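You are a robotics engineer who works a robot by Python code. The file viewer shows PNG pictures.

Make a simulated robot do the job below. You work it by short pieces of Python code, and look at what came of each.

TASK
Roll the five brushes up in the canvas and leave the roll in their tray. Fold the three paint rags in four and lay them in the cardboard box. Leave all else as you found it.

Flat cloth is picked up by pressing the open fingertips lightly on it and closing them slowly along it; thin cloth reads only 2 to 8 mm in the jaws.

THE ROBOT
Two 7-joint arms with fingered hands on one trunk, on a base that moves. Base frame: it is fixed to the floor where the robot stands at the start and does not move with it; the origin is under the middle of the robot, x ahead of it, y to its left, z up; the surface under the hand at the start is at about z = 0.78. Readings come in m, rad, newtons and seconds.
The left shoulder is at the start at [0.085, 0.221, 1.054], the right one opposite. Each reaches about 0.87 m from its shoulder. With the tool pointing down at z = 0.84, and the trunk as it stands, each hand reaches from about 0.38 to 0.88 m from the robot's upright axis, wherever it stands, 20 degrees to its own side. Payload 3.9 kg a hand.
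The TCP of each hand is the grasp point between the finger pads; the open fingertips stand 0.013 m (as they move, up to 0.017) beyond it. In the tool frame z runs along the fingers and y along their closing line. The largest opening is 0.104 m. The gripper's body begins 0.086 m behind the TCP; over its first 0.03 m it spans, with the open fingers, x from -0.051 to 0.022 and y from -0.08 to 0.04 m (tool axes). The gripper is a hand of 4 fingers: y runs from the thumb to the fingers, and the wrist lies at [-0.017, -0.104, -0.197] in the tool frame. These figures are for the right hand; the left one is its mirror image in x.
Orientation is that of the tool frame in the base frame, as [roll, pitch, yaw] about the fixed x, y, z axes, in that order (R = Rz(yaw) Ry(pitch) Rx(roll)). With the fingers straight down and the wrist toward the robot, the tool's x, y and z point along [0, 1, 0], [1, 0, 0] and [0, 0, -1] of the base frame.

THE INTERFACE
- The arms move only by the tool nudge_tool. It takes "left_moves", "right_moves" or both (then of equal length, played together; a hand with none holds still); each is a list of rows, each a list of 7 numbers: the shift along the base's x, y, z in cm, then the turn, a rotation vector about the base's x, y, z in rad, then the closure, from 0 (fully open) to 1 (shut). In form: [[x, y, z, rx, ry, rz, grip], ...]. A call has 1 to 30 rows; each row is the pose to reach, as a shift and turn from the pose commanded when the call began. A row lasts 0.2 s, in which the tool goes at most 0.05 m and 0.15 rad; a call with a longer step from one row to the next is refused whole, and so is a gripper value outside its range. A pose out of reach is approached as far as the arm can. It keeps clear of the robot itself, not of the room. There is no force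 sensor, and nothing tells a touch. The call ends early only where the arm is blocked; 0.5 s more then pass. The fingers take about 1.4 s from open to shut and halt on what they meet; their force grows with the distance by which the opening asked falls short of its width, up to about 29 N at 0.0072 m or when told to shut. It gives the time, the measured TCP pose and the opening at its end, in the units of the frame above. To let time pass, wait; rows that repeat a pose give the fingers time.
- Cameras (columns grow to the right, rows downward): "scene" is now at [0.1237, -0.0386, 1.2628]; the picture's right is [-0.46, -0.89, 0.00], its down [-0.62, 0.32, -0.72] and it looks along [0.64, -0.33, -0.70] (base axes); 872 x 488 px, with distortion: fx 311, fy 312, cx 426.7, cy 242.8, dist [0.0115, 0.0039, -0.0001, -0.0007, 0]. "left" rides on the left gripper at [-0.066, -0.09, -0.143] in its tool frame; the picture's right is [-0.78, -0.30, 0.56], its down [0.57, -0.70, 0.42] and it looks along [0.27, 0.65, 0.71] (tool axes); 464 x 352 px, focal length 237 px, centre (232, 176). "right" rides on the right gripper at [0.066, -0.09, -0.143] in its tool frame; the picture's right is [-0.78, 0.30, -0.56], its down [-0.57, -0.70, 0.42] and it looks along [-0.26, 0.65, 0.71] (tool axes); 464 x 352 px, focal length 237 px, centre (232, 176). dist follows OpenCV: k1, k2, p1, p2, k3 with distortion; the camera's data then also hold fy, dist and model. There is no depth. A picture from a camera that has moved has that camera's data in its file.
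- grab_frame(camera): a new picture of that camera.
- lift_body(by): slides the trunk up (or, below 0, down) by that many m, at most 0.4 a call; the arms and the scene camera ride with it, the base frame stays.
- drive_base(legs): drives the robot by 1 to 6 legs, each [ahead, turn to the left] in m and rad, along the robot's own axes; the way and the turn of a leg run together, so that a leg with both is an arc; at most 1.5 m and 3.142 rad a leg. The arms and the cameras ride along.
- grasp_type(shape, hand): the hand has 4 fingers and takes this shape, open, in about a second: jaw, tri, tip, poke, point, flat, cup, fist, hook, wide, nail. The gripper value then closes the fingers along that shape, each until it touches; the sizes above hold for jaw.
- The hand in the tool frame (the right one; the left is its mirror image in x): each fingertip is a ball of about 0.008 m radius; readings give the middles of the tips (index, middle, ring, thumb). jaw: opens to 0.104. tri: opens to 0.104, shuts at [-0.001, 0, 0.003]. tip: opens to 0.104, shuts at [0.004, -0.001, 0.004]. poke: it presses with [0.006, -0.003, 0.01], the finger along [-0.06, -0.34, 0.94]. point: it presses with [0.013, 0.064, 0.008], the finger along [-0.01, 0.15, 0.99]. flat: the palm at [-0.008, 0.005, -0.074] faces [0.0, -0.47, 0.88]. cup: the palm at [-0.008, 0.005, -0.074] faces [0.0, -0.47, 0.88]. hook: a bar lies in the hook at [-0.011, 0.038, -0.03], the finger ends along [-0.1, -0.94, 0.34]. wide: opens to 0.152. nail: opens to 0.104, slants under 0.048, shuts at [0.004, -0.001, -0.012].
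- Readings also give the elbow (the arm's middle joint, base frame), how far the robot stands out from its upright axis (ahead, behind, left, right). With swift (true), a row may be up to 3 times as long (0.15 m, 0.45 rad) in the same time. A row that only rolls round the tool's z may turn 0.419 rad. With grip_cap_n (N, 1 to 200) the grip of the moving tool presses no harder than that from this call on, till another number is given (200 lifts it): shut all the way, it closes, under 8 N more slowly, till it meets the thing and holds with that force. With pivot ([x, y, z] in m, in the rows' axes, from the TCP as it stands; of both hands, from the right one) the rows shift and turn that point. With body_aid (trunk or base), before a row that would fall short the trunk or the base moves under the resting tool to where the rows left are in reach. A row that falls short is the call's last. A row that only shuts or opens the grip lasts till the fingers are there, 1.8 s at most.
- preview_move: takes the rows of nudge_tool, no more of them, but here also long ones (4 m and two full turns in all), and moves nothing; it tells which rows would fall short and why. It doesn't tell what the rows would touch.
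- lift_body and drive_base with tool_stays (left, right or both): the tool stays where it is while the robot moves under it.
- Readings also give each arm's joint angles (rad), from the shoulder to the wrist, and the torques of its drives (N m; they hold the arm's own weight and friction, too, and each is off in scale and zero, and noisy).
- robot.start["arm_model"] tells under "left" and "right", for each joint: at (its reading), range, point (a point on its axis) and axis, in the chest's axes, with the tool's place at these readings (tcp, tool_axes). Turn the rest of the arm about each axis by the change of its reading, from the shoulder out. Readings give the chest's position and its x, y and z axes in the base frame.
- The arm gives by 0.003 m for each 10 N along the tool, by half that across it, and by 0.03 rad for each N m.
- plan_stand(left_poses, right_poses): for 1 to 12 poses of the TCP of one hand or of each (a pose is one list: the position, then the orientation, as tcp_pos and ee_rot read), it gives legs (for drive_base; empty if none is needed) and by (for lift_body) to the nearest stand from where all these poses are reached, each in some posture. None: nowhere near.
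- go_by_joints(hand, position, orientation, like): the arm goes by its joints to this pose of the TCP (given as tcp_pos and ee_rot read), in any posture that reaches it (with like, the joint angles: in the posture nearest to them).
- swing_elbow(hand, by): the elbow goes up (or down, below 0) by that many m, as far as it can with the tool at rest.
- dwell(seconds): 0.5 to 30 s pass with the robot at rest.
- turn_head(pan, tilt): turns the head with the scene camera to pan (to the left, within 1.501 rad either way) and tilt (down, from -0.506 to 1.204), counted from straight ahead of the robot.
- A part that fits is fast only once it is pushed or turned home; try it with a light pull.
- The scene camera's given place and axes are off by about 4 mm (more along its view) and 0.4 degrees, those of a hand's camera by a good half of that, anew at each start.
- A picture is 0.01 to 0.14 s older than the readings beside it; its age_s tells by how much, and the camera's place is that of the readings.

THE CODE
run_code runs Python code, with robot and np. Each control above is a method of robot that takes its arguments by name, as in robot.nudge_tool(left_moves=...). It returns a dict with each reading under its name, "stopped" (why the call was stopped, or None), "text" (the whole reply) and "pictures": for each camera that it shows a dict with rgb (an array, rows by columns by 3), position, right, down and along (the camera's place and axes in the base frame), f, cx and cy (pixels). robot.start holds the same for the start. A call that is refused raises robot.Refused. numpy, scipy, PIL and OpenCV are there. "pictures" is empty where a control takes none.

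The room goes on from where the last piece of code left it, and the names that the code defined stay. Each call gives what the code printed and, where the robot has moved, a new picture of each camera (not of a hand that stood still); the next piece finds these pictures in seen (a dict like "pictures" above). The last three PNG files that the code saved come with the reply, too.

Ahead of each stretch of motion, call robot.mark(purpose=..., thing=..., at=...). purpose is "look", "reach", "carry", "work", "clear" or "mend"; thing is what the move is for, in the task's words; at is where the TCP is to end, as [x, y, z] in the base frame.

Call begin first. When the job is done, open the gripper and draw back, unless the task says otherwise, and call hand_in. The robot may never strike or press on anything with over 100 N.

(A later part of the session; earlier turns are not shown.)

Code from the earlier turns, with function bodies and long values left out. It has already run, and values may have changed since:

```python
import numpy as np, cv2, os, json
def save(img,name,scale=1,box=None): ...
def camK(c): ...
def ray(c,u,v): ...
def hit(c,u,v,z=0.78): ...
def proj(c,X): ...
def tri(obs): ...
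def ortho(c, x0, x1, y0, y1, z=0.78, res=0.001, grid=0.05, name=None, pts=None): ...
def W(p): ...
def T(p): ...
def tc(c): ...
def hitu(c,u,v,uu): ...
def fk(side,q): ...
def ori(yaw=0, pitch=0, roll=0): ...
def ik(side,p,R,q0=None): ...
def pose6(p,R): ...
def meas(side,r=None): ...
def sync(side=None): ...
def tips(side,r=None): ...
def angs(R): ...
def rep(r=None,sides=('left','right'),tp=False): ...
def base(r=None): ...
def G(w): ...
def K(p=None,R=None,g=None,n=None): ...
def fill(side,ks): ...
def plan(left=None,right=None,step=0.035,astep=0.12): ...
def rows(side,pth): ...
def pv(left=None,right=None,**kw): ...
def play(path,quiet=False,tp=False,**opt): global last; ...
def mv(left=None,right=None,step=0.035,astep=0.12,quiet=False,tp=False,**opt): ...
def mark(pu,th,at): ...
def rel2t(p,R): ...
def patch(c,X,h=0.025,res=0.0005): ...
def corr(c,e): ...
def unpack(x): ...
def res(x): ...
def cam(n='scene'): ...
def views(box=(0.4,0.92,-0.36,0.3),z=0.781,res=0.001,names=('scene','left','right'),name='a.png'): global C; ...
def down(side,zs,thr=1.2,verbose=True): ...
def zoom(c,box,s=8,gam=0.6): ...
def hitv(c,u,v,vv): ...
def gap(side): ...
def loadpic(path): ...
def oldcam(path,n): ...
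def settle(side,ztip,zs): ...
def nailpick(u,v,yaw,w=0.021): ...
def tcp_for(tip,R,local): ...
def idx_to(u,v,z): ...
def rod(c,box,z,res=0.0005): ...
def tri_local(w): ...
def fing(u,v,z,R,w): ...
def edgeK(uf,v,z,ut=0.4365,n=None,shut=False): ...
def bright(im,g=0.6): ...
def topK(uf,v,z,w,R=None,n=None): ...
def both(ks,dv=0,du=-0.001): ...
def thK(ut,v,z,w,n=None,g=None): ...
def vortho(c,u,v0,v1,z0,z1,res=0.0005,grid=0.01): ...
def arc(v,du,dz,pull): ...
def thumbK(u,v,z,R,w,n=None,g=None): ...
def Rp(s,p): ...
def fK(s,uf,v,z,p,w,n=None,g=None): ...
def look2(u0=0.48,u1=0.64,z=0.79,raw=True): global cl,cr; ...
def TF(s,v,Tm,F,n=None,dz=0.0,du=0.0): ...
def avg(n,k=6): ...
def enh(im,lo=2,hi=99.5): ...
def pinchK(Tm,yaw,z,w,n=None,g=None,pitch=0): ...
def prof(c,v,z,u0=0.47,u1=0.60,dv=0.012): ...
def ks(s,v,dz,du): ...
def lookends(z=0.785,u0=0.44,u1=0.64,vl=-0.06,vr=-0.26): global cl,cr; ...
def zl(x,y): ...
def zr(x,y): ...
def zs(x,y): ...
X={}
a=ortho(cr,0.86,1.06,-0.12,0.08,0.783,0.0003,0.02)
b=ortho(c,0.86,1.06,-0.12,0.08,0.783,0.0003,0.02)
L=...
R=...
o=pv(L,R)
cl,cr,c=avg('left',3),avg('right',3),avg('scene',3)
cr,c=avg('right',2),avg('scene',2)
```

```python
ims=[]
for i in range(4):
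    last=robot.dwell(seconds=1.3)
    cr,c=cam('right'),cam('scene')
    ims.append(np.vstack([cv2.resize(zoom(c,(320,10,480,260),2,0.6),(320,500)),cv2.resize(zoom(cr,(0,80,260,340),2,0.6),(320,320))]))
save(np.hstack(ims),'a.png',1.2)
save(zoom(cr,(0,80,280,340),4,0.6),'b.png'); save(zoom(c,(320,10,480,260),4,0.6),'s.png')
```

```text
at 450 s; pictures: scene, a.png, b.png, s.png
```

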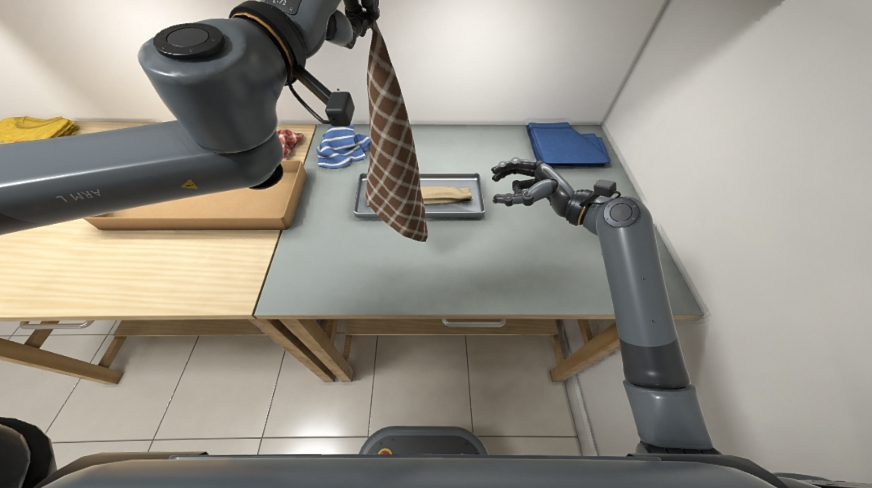

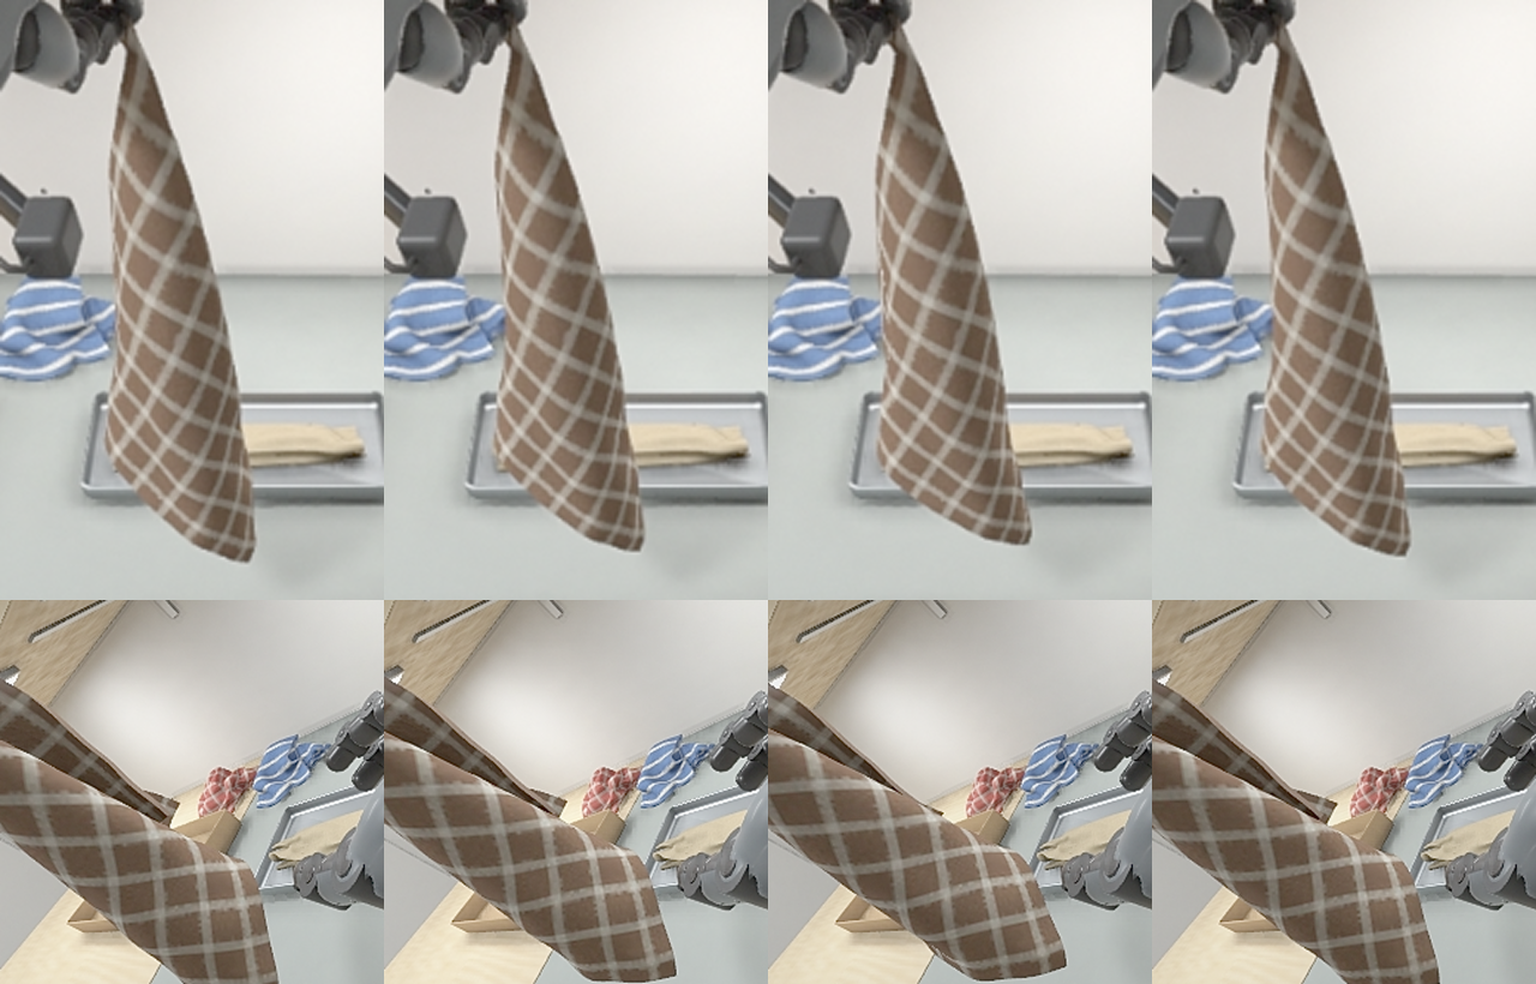

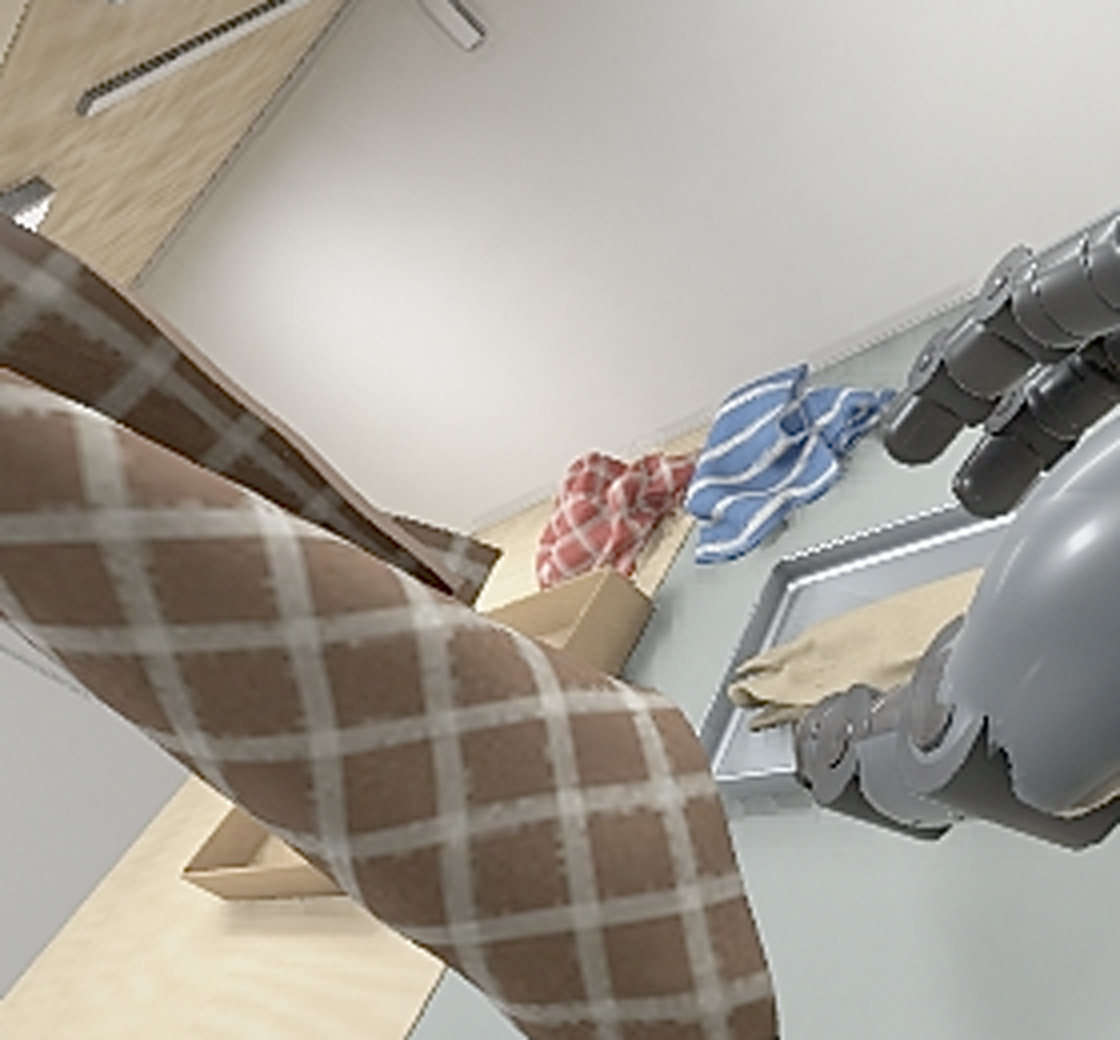

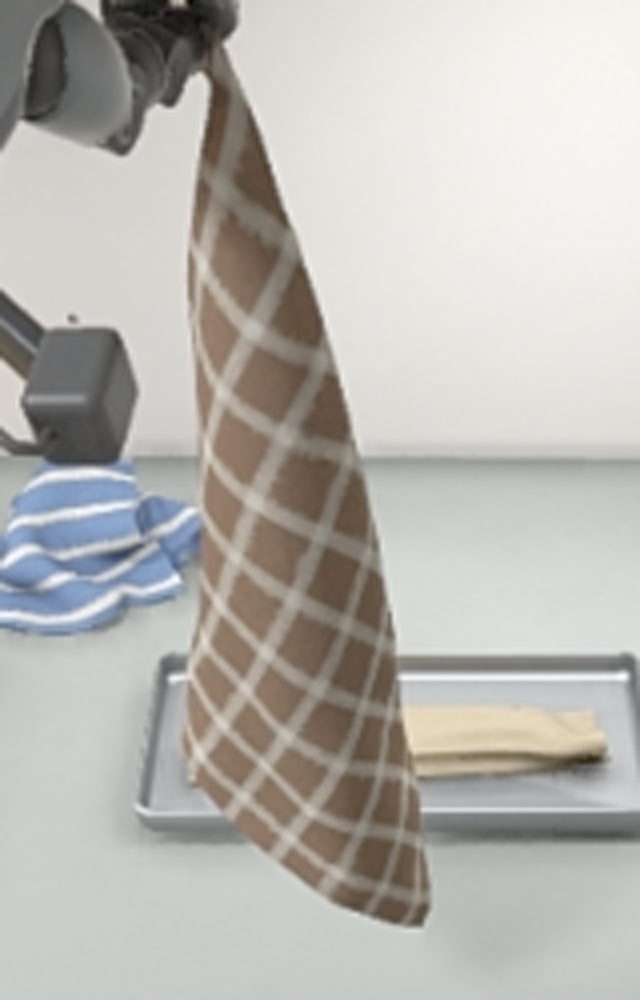

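```python
A=meas('left')[0]
print(tri([(cr,197,334),(c,427,239)]), A)
def onsphere(cc,x,y,A,r):
    p,d=ray(cc,x,y);d=d/np.linalg.norm(d);b=d@(p-A);q=b*b-((p-A)@(p-A)-r*r)
    return [ (p+d*(-b+s*np.sqrt(max(q,0)))).round(3) for s in(-1,1)],q
for r_ in(0.26,0.28,0.30,0.32): print(r_,onsphere(cr,125,217.5,A,r_),onsphere(cr,114,229,A,r_))
p,d=ray(cr,125,217.5);print(p,d)
cl=cam('left');save(zoom(cl,(180,150,330,300),7,0.5),'b.png')
c,cr=cam('scene'),cam('right');save(zoom(c,(350,150,450,260),9,0.6),'s.png');save(zoom(cr,(0,100,240,352),4.5,0.5),'a.png')
```

```text
(array([0.6002, 0.0209, 0.8436]), [0.0006505984941579979, 0.0006505984941580148]) [0.6391 0.101  1.2453]
0.26 ([array([0.653, 0.004, 1.005]), array([0.67 , 0.037, 0.995])], np.float64(0.0003670885621613329)) ([array([ 0.631, -0.011,  1.011]), array([0.665, 0.07 , 0.988])], np.float64(0.002059590536435549))
0.28 ([array([ 0.616, -0.071,  1.026]), array([0.707, 0.112, 0.974])], np.float64(0.011167088562161337)) ([array([ 0.605, -0.071,  1.027]), array([0.691, 0.131, 0.972])], np.float64(0.012859590536435553))
0.3 ([array([ 0.597, -0.111,  1.037]), array([0.726, 0.152, 0.963])], np.float64(0.022767088562161322)) ([array([ 0.588, -0.11 ,  1.038]), array([0.708, 0.169, 0.961])], np.float64(0.024459590536435538))
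0.32 ([array([ 0.581, -0.142,  1.046]), array([0.742, 0.183, 0.954])], np.float64(0.03516708856216133)) ([array([ 0.575, -0.141,  1.047]), array([0.721, 0.201, 0.953])], np.float64(0.036859590536435546))
[ 0.5348 -0.2355  1.0724] [ 0.4298  0.8687 -0.2462]
at 452 s; pictures: b.png, s.png, a.png
```

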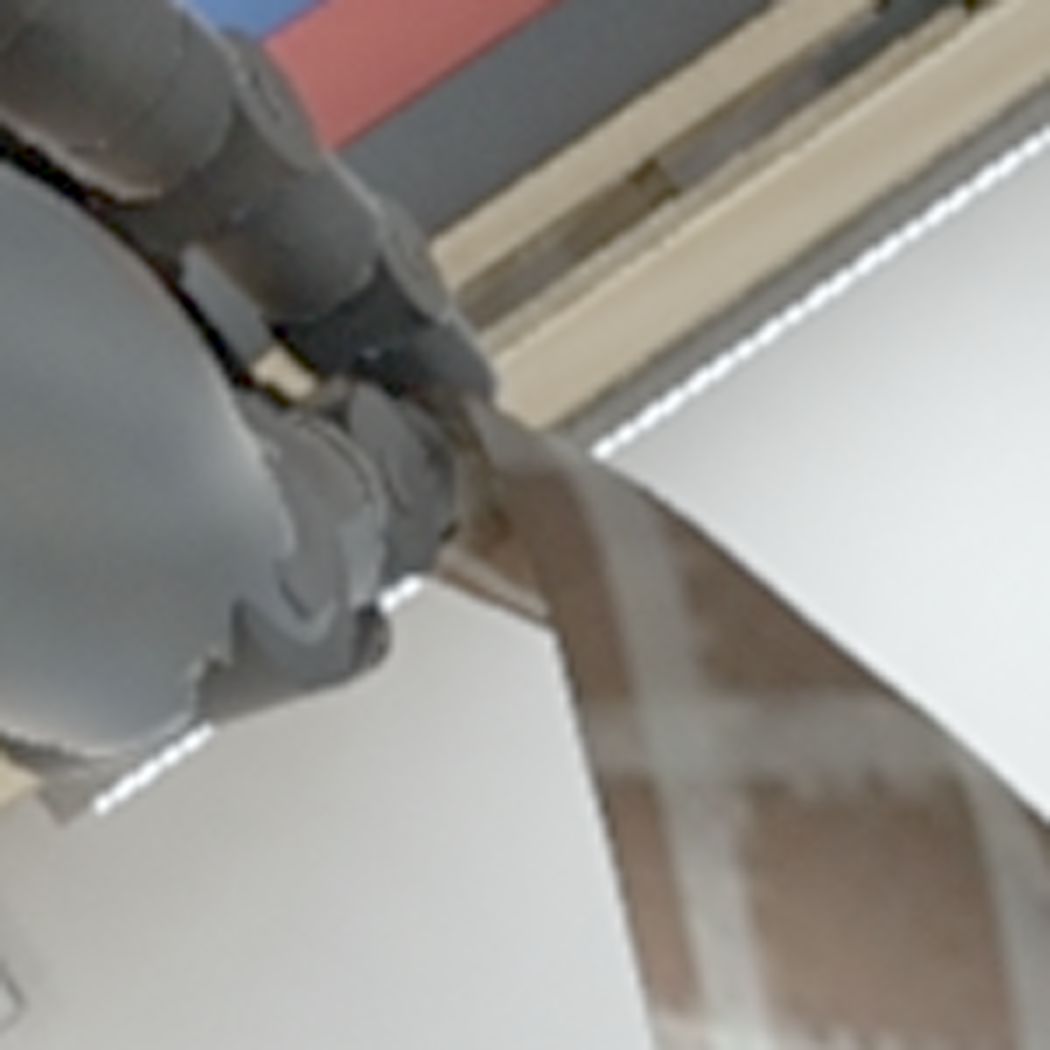

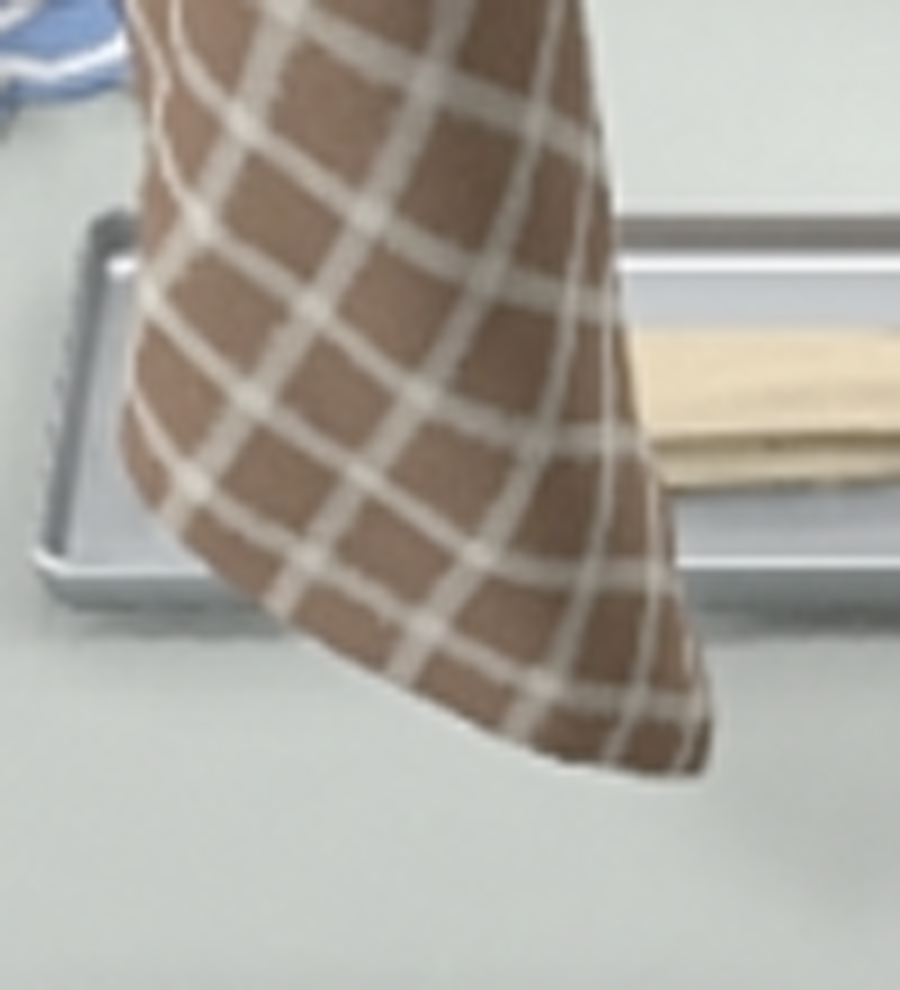

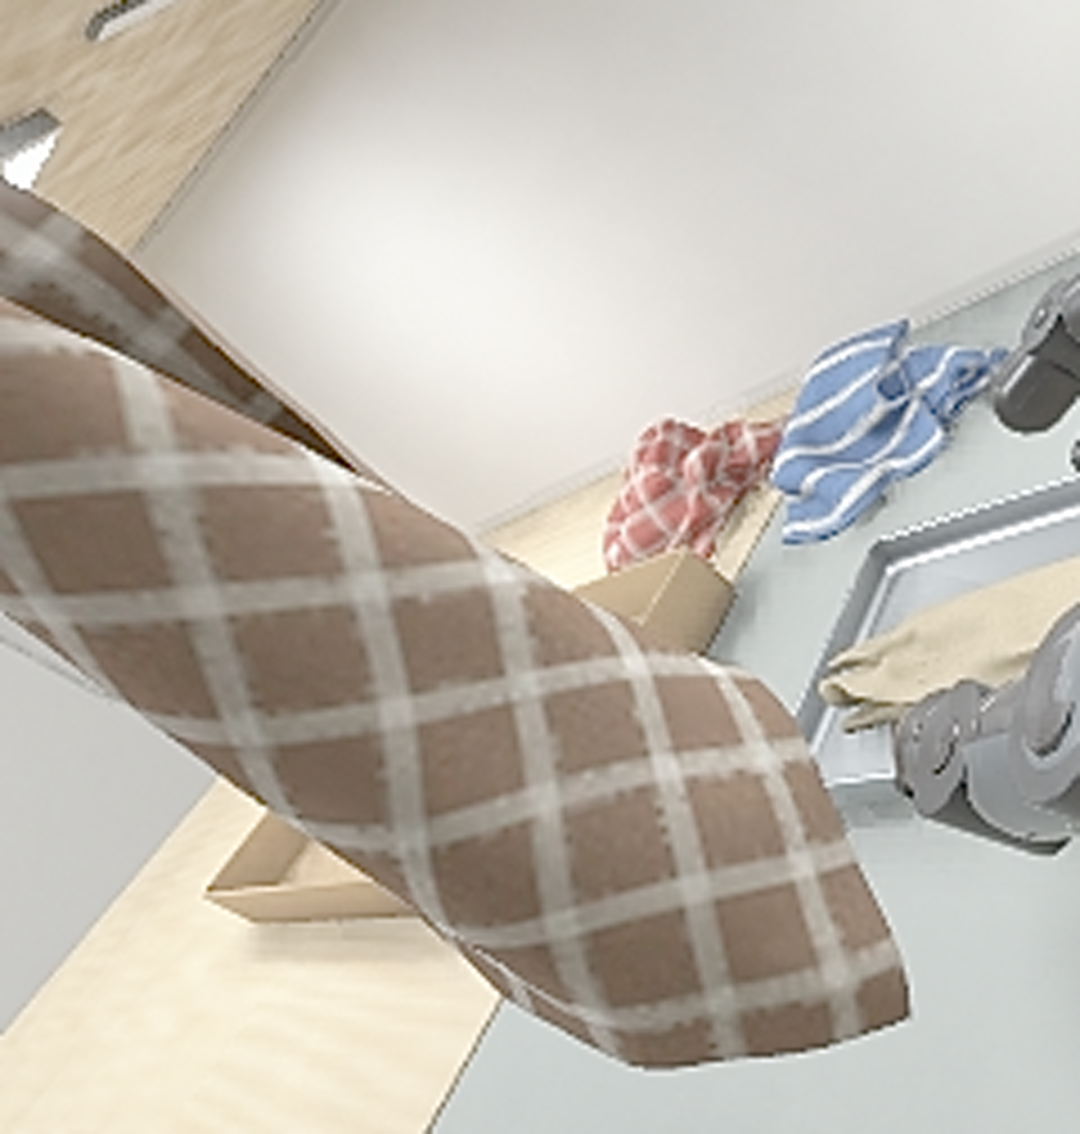

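```python
for s in('left','right'):
    print(s,[np.round(j['range'],2).tolist() for j in robot.start['arm_model'][s]['joints']] if 'joints' in robot.start['arm_model'][s] else robot.start['arm_model'][s])
print(last['left_joint angles'])
for yaw,p in((-100,60),(-115,60),(-130,60),(-120,75)):
    print(yaw,p);o=pv([K([0.58,0.10,1.235],ori(yaw,p),1.0),K([0.58,0.10,1.175],None,1.0)])
```

```text
left {'at': [0.84928, 0.62954, -0.52308, 1.95477, 0.59533, -1.77657, 0.8772], 'range': [[-1.15192, 2.96706], [-0.40143, 2.56563], [-2.56563, 2.56563], [0.03491, 2.51327], [-2.86234, 2.86234], [-2.00713, 2.00713], [-3.00197, 3.00197]], 'point': [[0.0698, 0.1536, 0.0001], [0.0853, 0.2211, 0.0067], [0.1469, 0.2639, -0.0368], [0.3114, 0.3456, -0.127], [0.3798, 0.2703, -0.0777], [0.505, 0.1353, 0.076], [0.5381, 0.1353, 0.032]], 'axis': [[0.0, -0.9554, -0.2954], [0.6604, -0.2218, 0.7174], [-0.7105, -0.4938, 0.5014], [-0.1195, -0.6175, -0.7774], [-0.3768, 0.7526, -0.54], [-0.614, -0.6394, -0.4628], [-0.602, 0.0, 0.7985]], 'slides': [False, False, False, False, False, False, False], 'tcp': [0.6094, 0.1185, -0.1206], 'tool_axes': [[-0.0001, 1.0, 0.0], [1.0, 0.0001, 0.0002], [0.0002, 0.0, -1.0]]}
right {'at': [0.25796, 1.36048, 0.33563, 2.22582, 1.34251, -1.65387, 0.6367], 'range': [[-1.15192, 2.96706], [-0.40143, 2.56563], [-2.56563, 2.56563], [0.03491, 2.51327], [-2.86234, 2.86234], [-2.00713, 2.00713], [-3.00197, 3.00197]], 'point': [[0.0698, -0.1534, 0.0001], [0.0751, -0.2228, 0.0008], [0.0859, -0.3072, -0.016], [0.1361, -0.5042, -0.0389], [0.2186, -0.4626, 0.0262], [0.3846, -0.3747, 0.1754], [0.4177, -0.3747, 0.1315]], 'axis': [[0.0, -0.9553, 0.2956], [-0.9669, -0.0754, -0.2439], [0.1247, -0.9732, -0.1932], [-0.5289, -0.2299, 0.817], [0.5898, 0.5925, 0.5486], [0.4748, -0.804, 0.358], [0.602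, 0.0, -0.7985]], 'slides': [False, False, False, False, False, False, False], 'tcp': [0.4891, -0.3579, -0.0211], 'tool_axes': [[0.0, 1.0, 0.0], [1.0, 0.0, 0.0002], [0.0002, 0.0, -1.0]]}
[1.011, 1.405, -0.963, 2.379, -0.068, -0.857, 1.649]
-100 60
every row is in reach
left fingertips at the last pose, as now bent (base frame): [[0.572, -0.039, 1.187], [0.596, -0.03, 1.172], [0.634, 0.011, 1.205], [0.583, -0.032, 1.181]]
-115 60
every row is in reach
left fingertips at the last pose, as now bent (base frame): [[0.57, -0.036, 1.187], [0.596, -0.034, 1.172], [0.643, -0.004, 1.205], [0.582, -0.031, 1.181]]
-130 60
every row is in reach
left fingertips at the last pose, as now bent (base frame): [[0.569, -0.032, 1.187], [0.595, -0.037, 1.172], [0.648, -0.02, 1.205], [0.582, -0.031, 1.181]]
-120 75
every row is in reach
left fingertips at the last pose, as now bent (base frame): [[0.572, -0.032, 1.189], [0.595, -0.036, 1.171], [0.649, -0.005, 1.189], [0.583, -0.03, 1.182]]
at 452 s; pictures: scene
```

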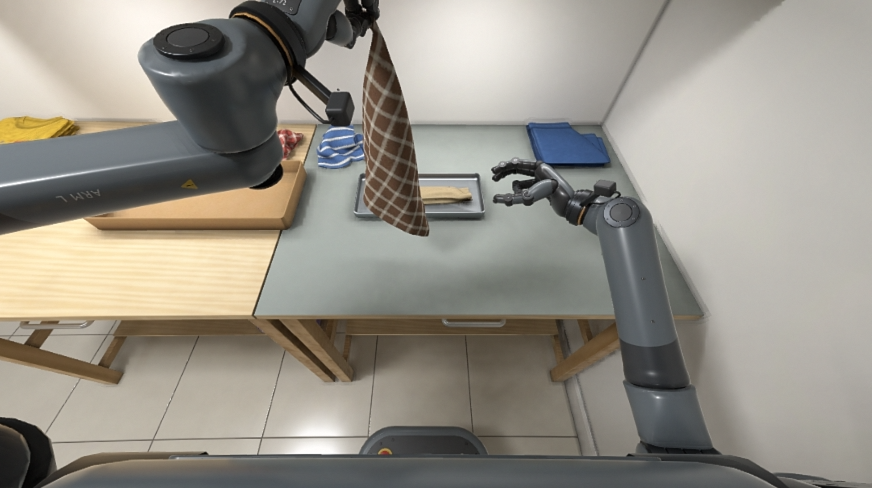

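```python
mark('work','brown rag',[0.58,0.10,1.17])
mv([K([0.635,0.10,1.243],ori(-28,56),1.0,3),K([0.585,0.10,1.215],ori(-120,60),1.0,17),K([0.58,0.10,1.20],ori(-130,60),1.0,4),K([0.58,0.10,1.168],None,1.0,5)]); print(gap('left'))
last=robot.dwell(seconds=1.5)
cr,c=cam('right'),cam('scene')
save(zoom(cr,(0,80,300,352),4,0.6),'b.png'); save(zoom(c,(300,40,500,290),4,0.6),'s.png')
```

```text
left tcp [0.5766 0.0992 1.17  ] err mm [-3.4 -0.8  2. ] ypr [-129.9   60.1    0.1] w 0.0 elbow [0.4  0.37 1.14]
[-0.0077 -0.027  -0.0254]
at 460 s; pictures: scene, left, b.png, s.png
```

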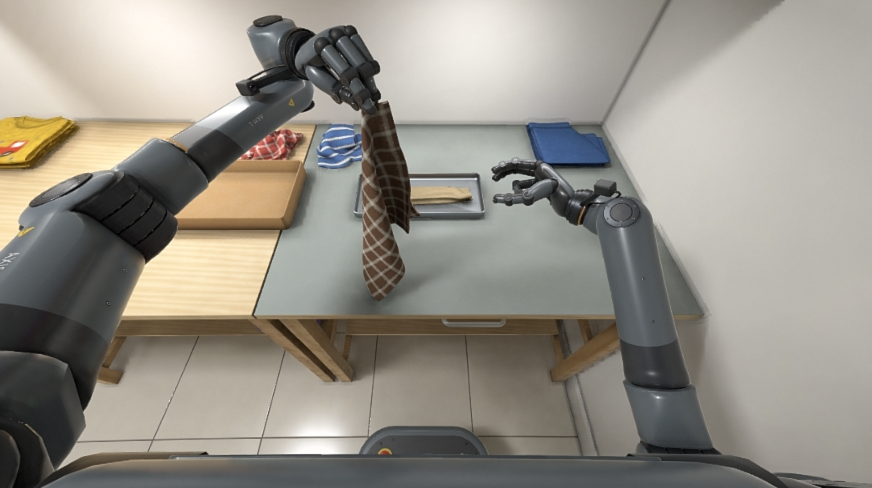

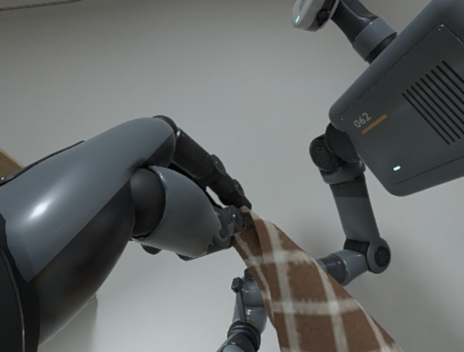

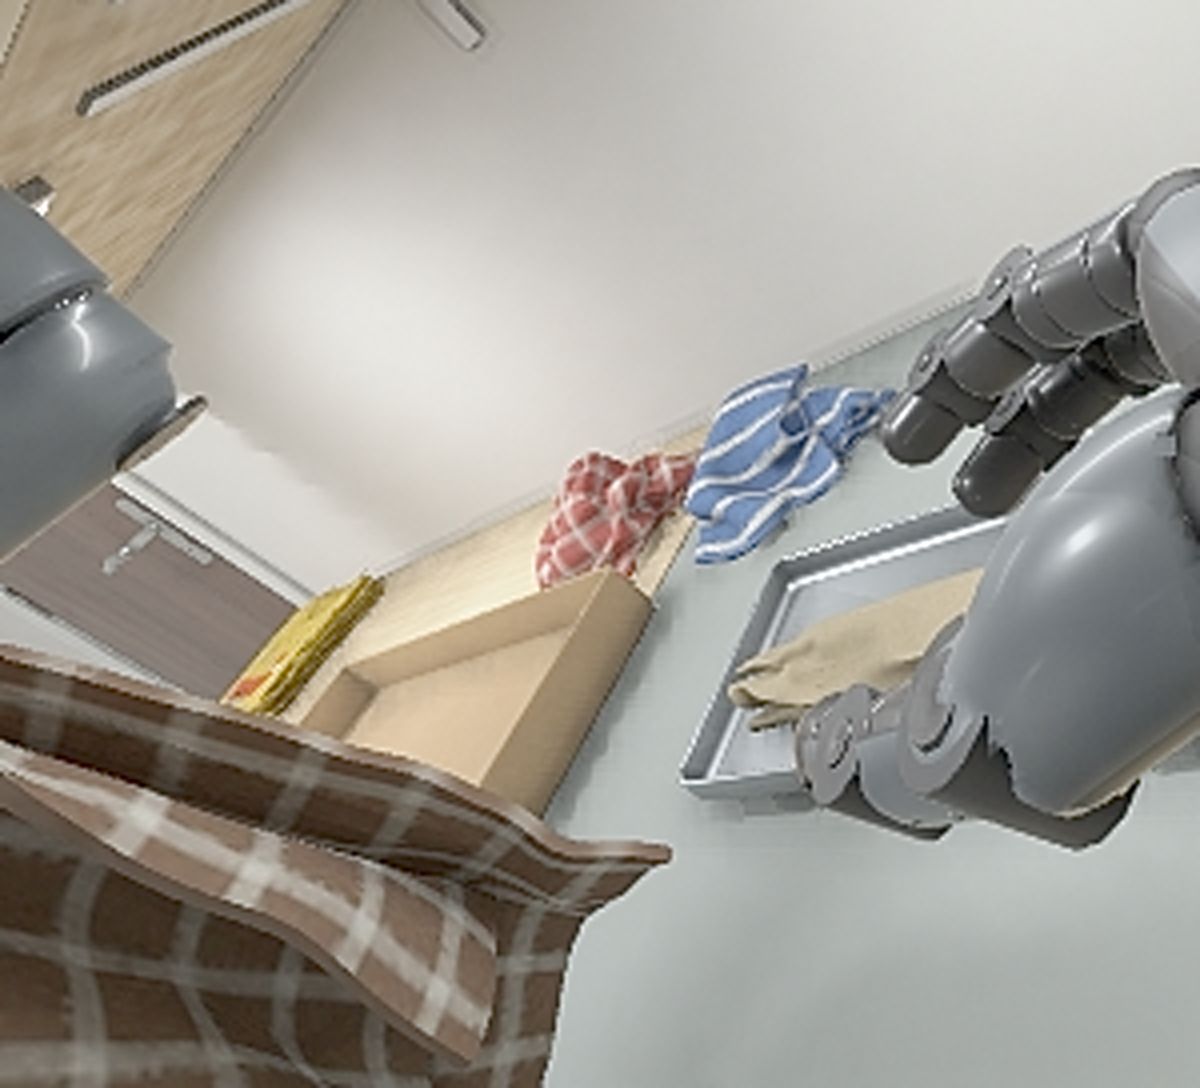

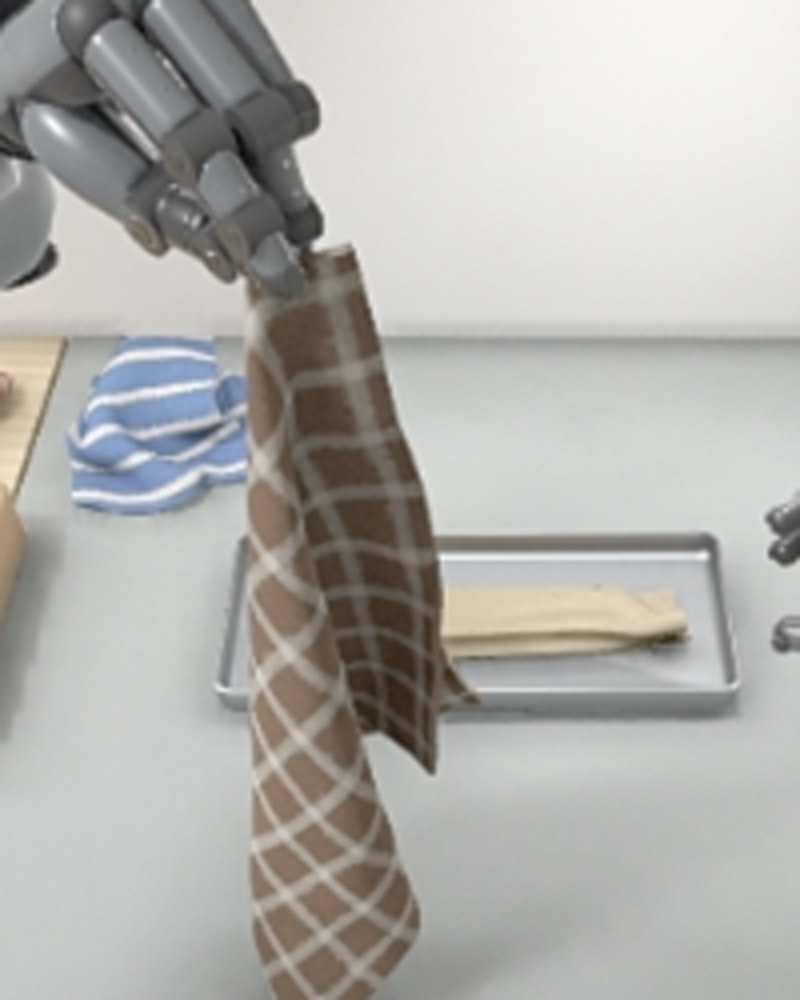

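```python
cr,c=avg('right',3),avg('scene',3)
save(zoom(cr,(40,232,200,352),8,0.5),'b.png'); save(zoom(c,(375,170,445,250),13,0.5),'s.png')
print(tri([(cr,117.5,345.5),(c,408.2,233.2)]),tri([(cr,167.5,293),(c,420,215.8)]))
```

```text
(array([0.5626, 0.0585, 0.9139]), [0.0007991597181961696, 0.0007991597181965464]) (array([0.6247, 0.0364, 0.8958]), [0.0019595446063288722, 0.001959544606328952])
at 460 s; pictures: b.png, s.png
```

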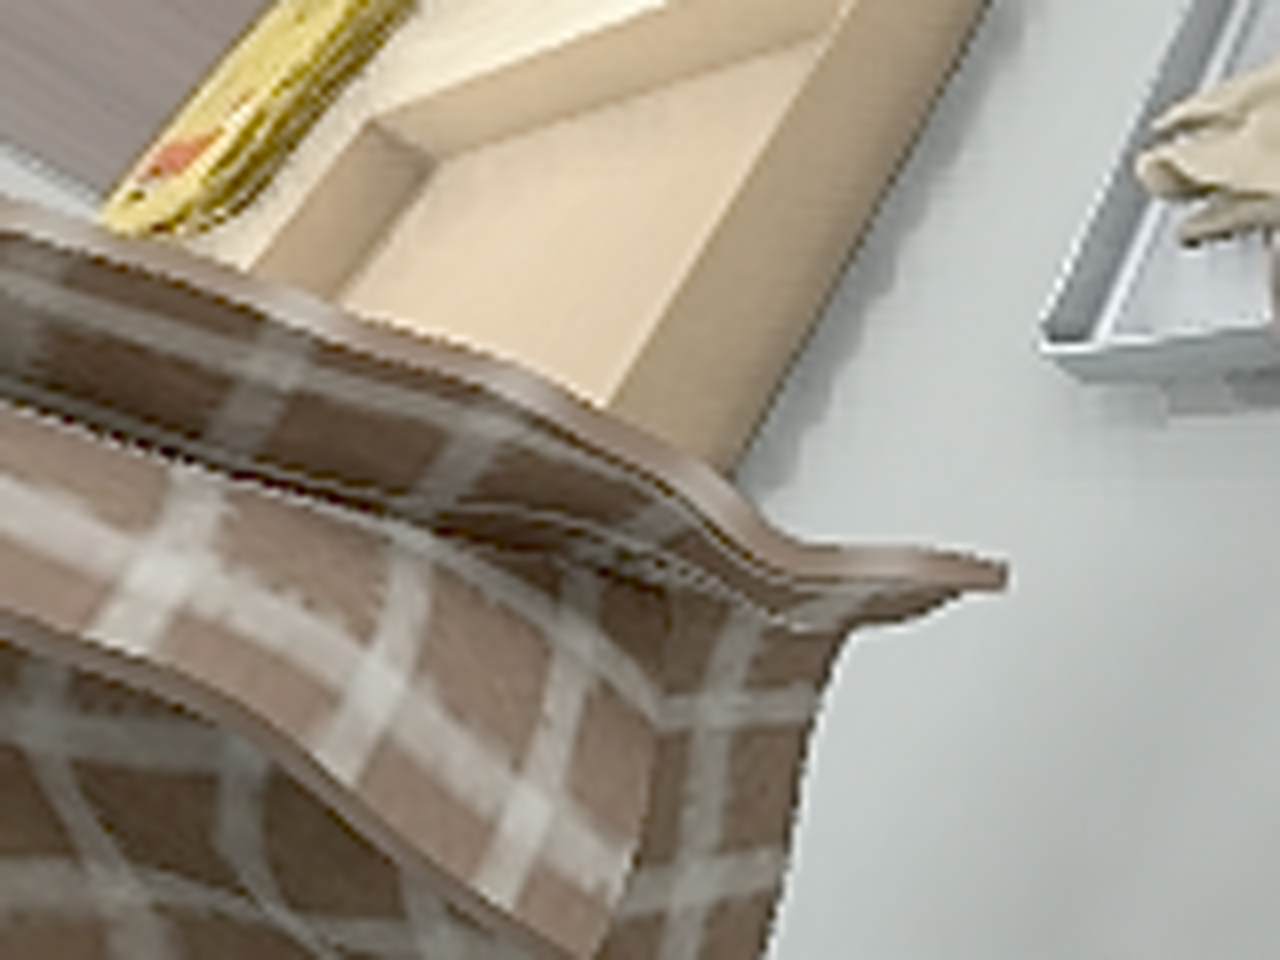

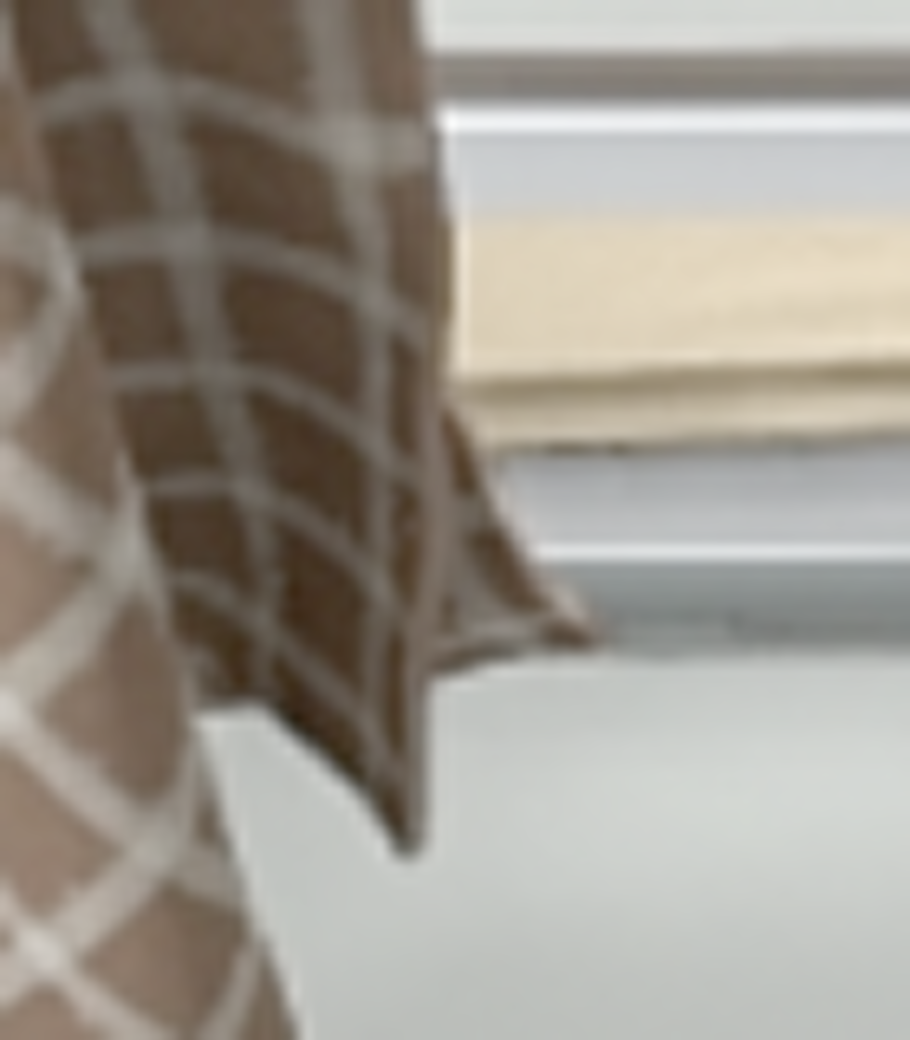

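```python
def Z(cc,box,s): return lambda x,y:(cc,box[0]+(x+.5)/s-.5,box[1]+(y+.5)/s-.5)
zr=Z(cr,(40,232),8);zs=Z(c,(375,170),13)
P={'B1':[zr(590,957),zs(410,855)],'x1':[zr(535,815),zs(378,740)],'x2':[zr(378,692),zs(380,590)],'x3':[zr(165,578),zs(378,455)],
   'bot':[zr(655,720),zs(262,708)],'B2':[zr(1008,575),zs(600,640)],'B2b':[zr(845,632),zs(430,675)]}
for k,o in P.items():
    X[k],e=tri(o);print(k,X[k].round(4),np.round(e,4))
```

```text
B1 [0.5575 0.0624 0.9133] [0.0006 0.0006]
x1 [0.5685 0.067  0.928 ] [0.0009 0.0009]
x2 [0.5727 0.0652 0.9571] [0.0007 0.0007]
x3 [0.5724 0.0639 0.9879] [0.0018 0.0018]
bot [0.5879 0.0869 0.9095] [0.0003 0.0003]
B2 [0.6146 0.0345 0.895 ] [0. 0.]
B2b [0.6037 0.0618 0.8999] [0.0006 0.0006]
at 460 s; pictures: none, as the robot has not moved
```

```python
def epi(o1,poly):
    best=None
    for a,b in zip(poly[:-1],poly[1:]):
        for t in np.linspace(0,1,30):
            o2=(a[0],a[1]+(b[1]-a[1])*t,a[2]+(b[2]-a[2])*t);X_,e=tri([o1,o2])
            if best is None or e[0]<best[1]: best=(X_.round(4),round(e[0],4))
    return best
poly=[zr(*p) for p in((1008,575),(880,560),(780,555),(690,475),(560,400),(300,300),(0,210))]
for p in((540,560),(490,480),(450,405)): print(epi(zs(*p),poly))
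mark('reach','brown rag',[0.604,0.058,0.918])
Rb=ori(0,0,80)
R=[K([0.62,-0.06,0.935],ori(0,2,78),G(0.045),3),K([0.606,0.0,0.924],Rb,G(0.042),3)]
o=pv(None,R+[K([0.604,0.06,0.917])])
if 'every row' in o['text']: mv(None,R,tp=True)
cr,c=avg('right',3),avg('scene',3)
save(zoom(cr,(60,120,300,352),4.5,0.5),'b.png'); save(zoom(c,(375,170,475,260),10,0.5),'s.png')
```

```text
(array([0.6041, 0.0433, 0.9268]), 0.0)
(array([0.6085, 0.0508, 0.9403]), 0.0)
(array([0.6097, 0.0564, 0.9558]), 0.0001)
every row is in reach
right fingertips at the last pose, as now bent (base frame): [[0.633, -0.076, 0.928], [0.631, -0.079, 0.907], [0.58, -0.13, 0.899], [0.567, -0.064, 0.918]]
right tcp [0.6038 0.001  0.9238] err mm [-2.2  1.  -0.2] ypr [ 1.5  1.6 79.8] w 0.0423 elbow [ 0.15 -0.26  0.92]
   tips [[0.6327, 0.0063, 0.9319], [0.6334, 0.0027, 0.9118], [0.5971, -0.0577, 0.9037], [0.5735, 0.0047, 0.9224]] 
   q [-0.04, 0.222, -0.216, 1.958, 1.23, -0.757, 0.496] tau [9.05, -2.16, 2.38, 12.85, -0.09, 0.76, -0.12]
at 462 s; pictures: scene, right, b.png, s.png
```

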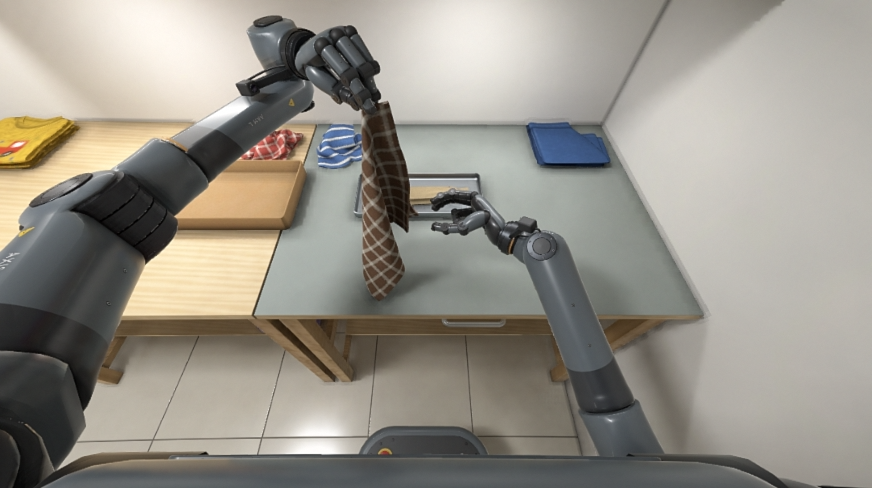

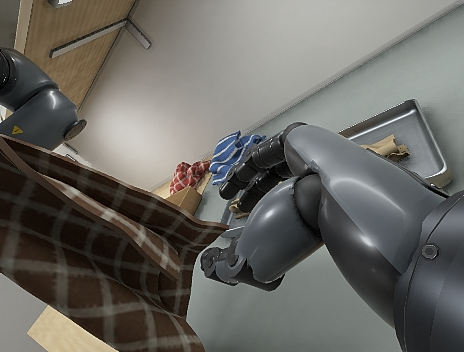

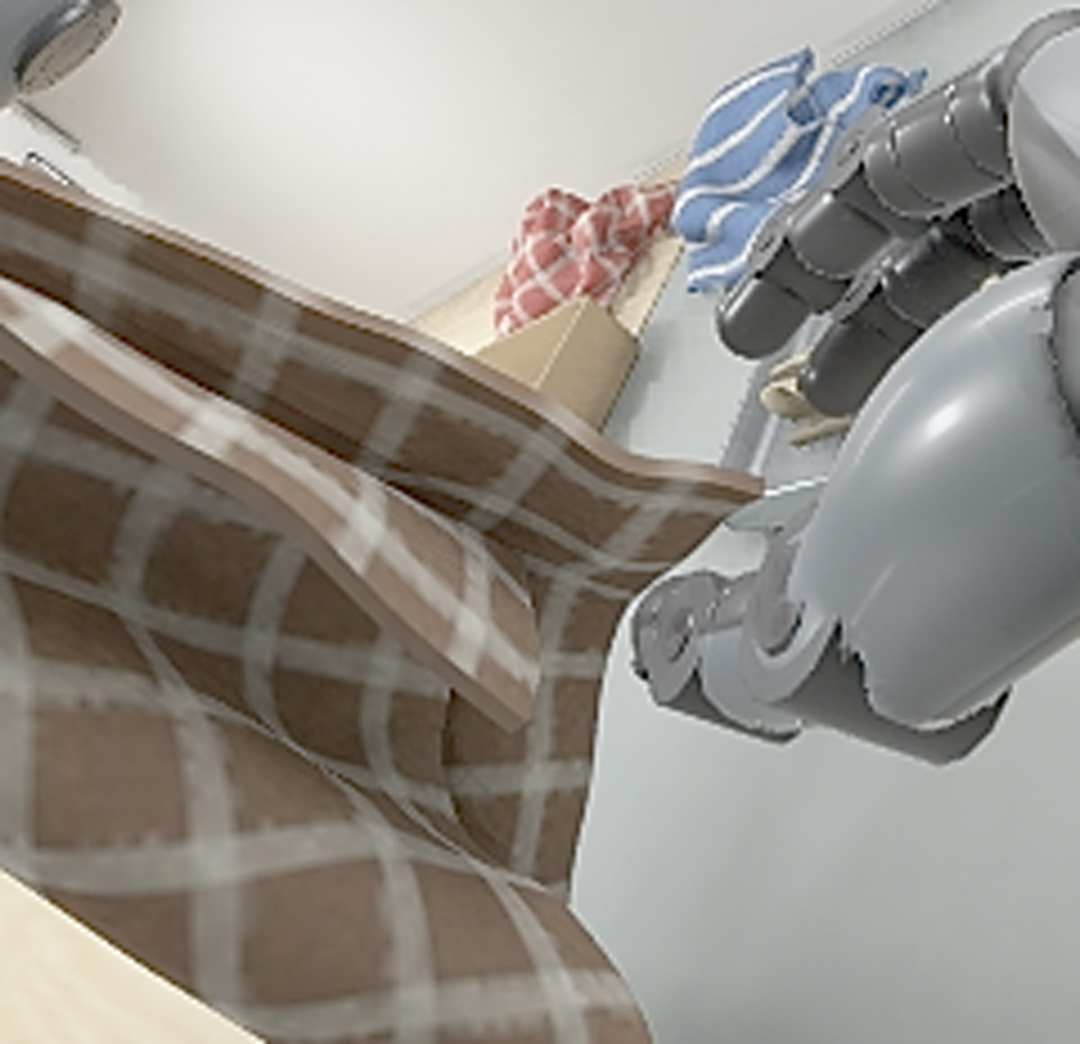

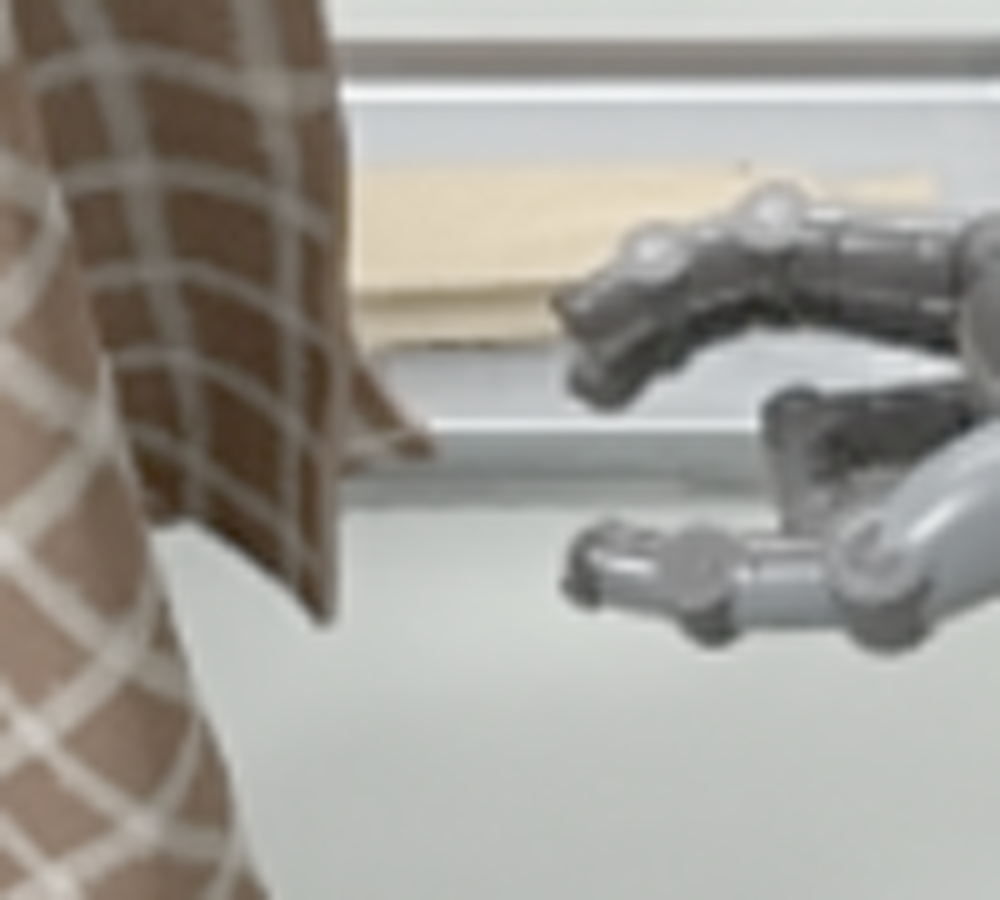

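```python
zr=Z(cr,(60,120),4.5);zs=Z(c,(375,170),10)
print(tri([zr(762,487),zs(435,452)]),tri([zr(515,730),zs(325,628)]))
mv(None,[K([0.607,0.053,0.917],Rb,G(0.036),4),K([0.606,0.053,0.917],Rb,1.0,5),K(n=1)],tp=True);print(gap('right'))
cr,c=avg('right',3),avg('scene',3)
save(zoom(cr,(100,120,340,352),4.5,0.5),'b.png'); save(zoom(c,(365,170,465,260),10,0.5),'s.png')
```

```text
(array([0.6259, 0.0405, 0.8948]), [0.00018346996567531723, 0.0001834699656753596]) (array([0.5631, 0.0607, 0.9145]), [0.00032533704508023054, 0.00032533704507997494])
right tcp [0.603  0.0534 0.9187] err mm [-3.   0.4  1.7] ypr [ 1.5  1.6 79.8] w 0.0067 elbow [ 0.16 -0.25  0.92]
   tips [[0.6144, 0.0577, 0.9261], [0.61, 0.0527, 0.9075], [0.5977, -0.0148, 0.9005], [0.5985, 0.0531, 0.9171]] 
   q [0.003, 0.225, -0.374, 1.922, 1.11, -0.616, 0.595] tau [10.16, -3.12, 2.49, 12.2, -0.2, 0.76, -0.25]
[ 0.     -0.0045 -0.0167]
at 466 s; pictures: scene, right, b.png, s.png
```

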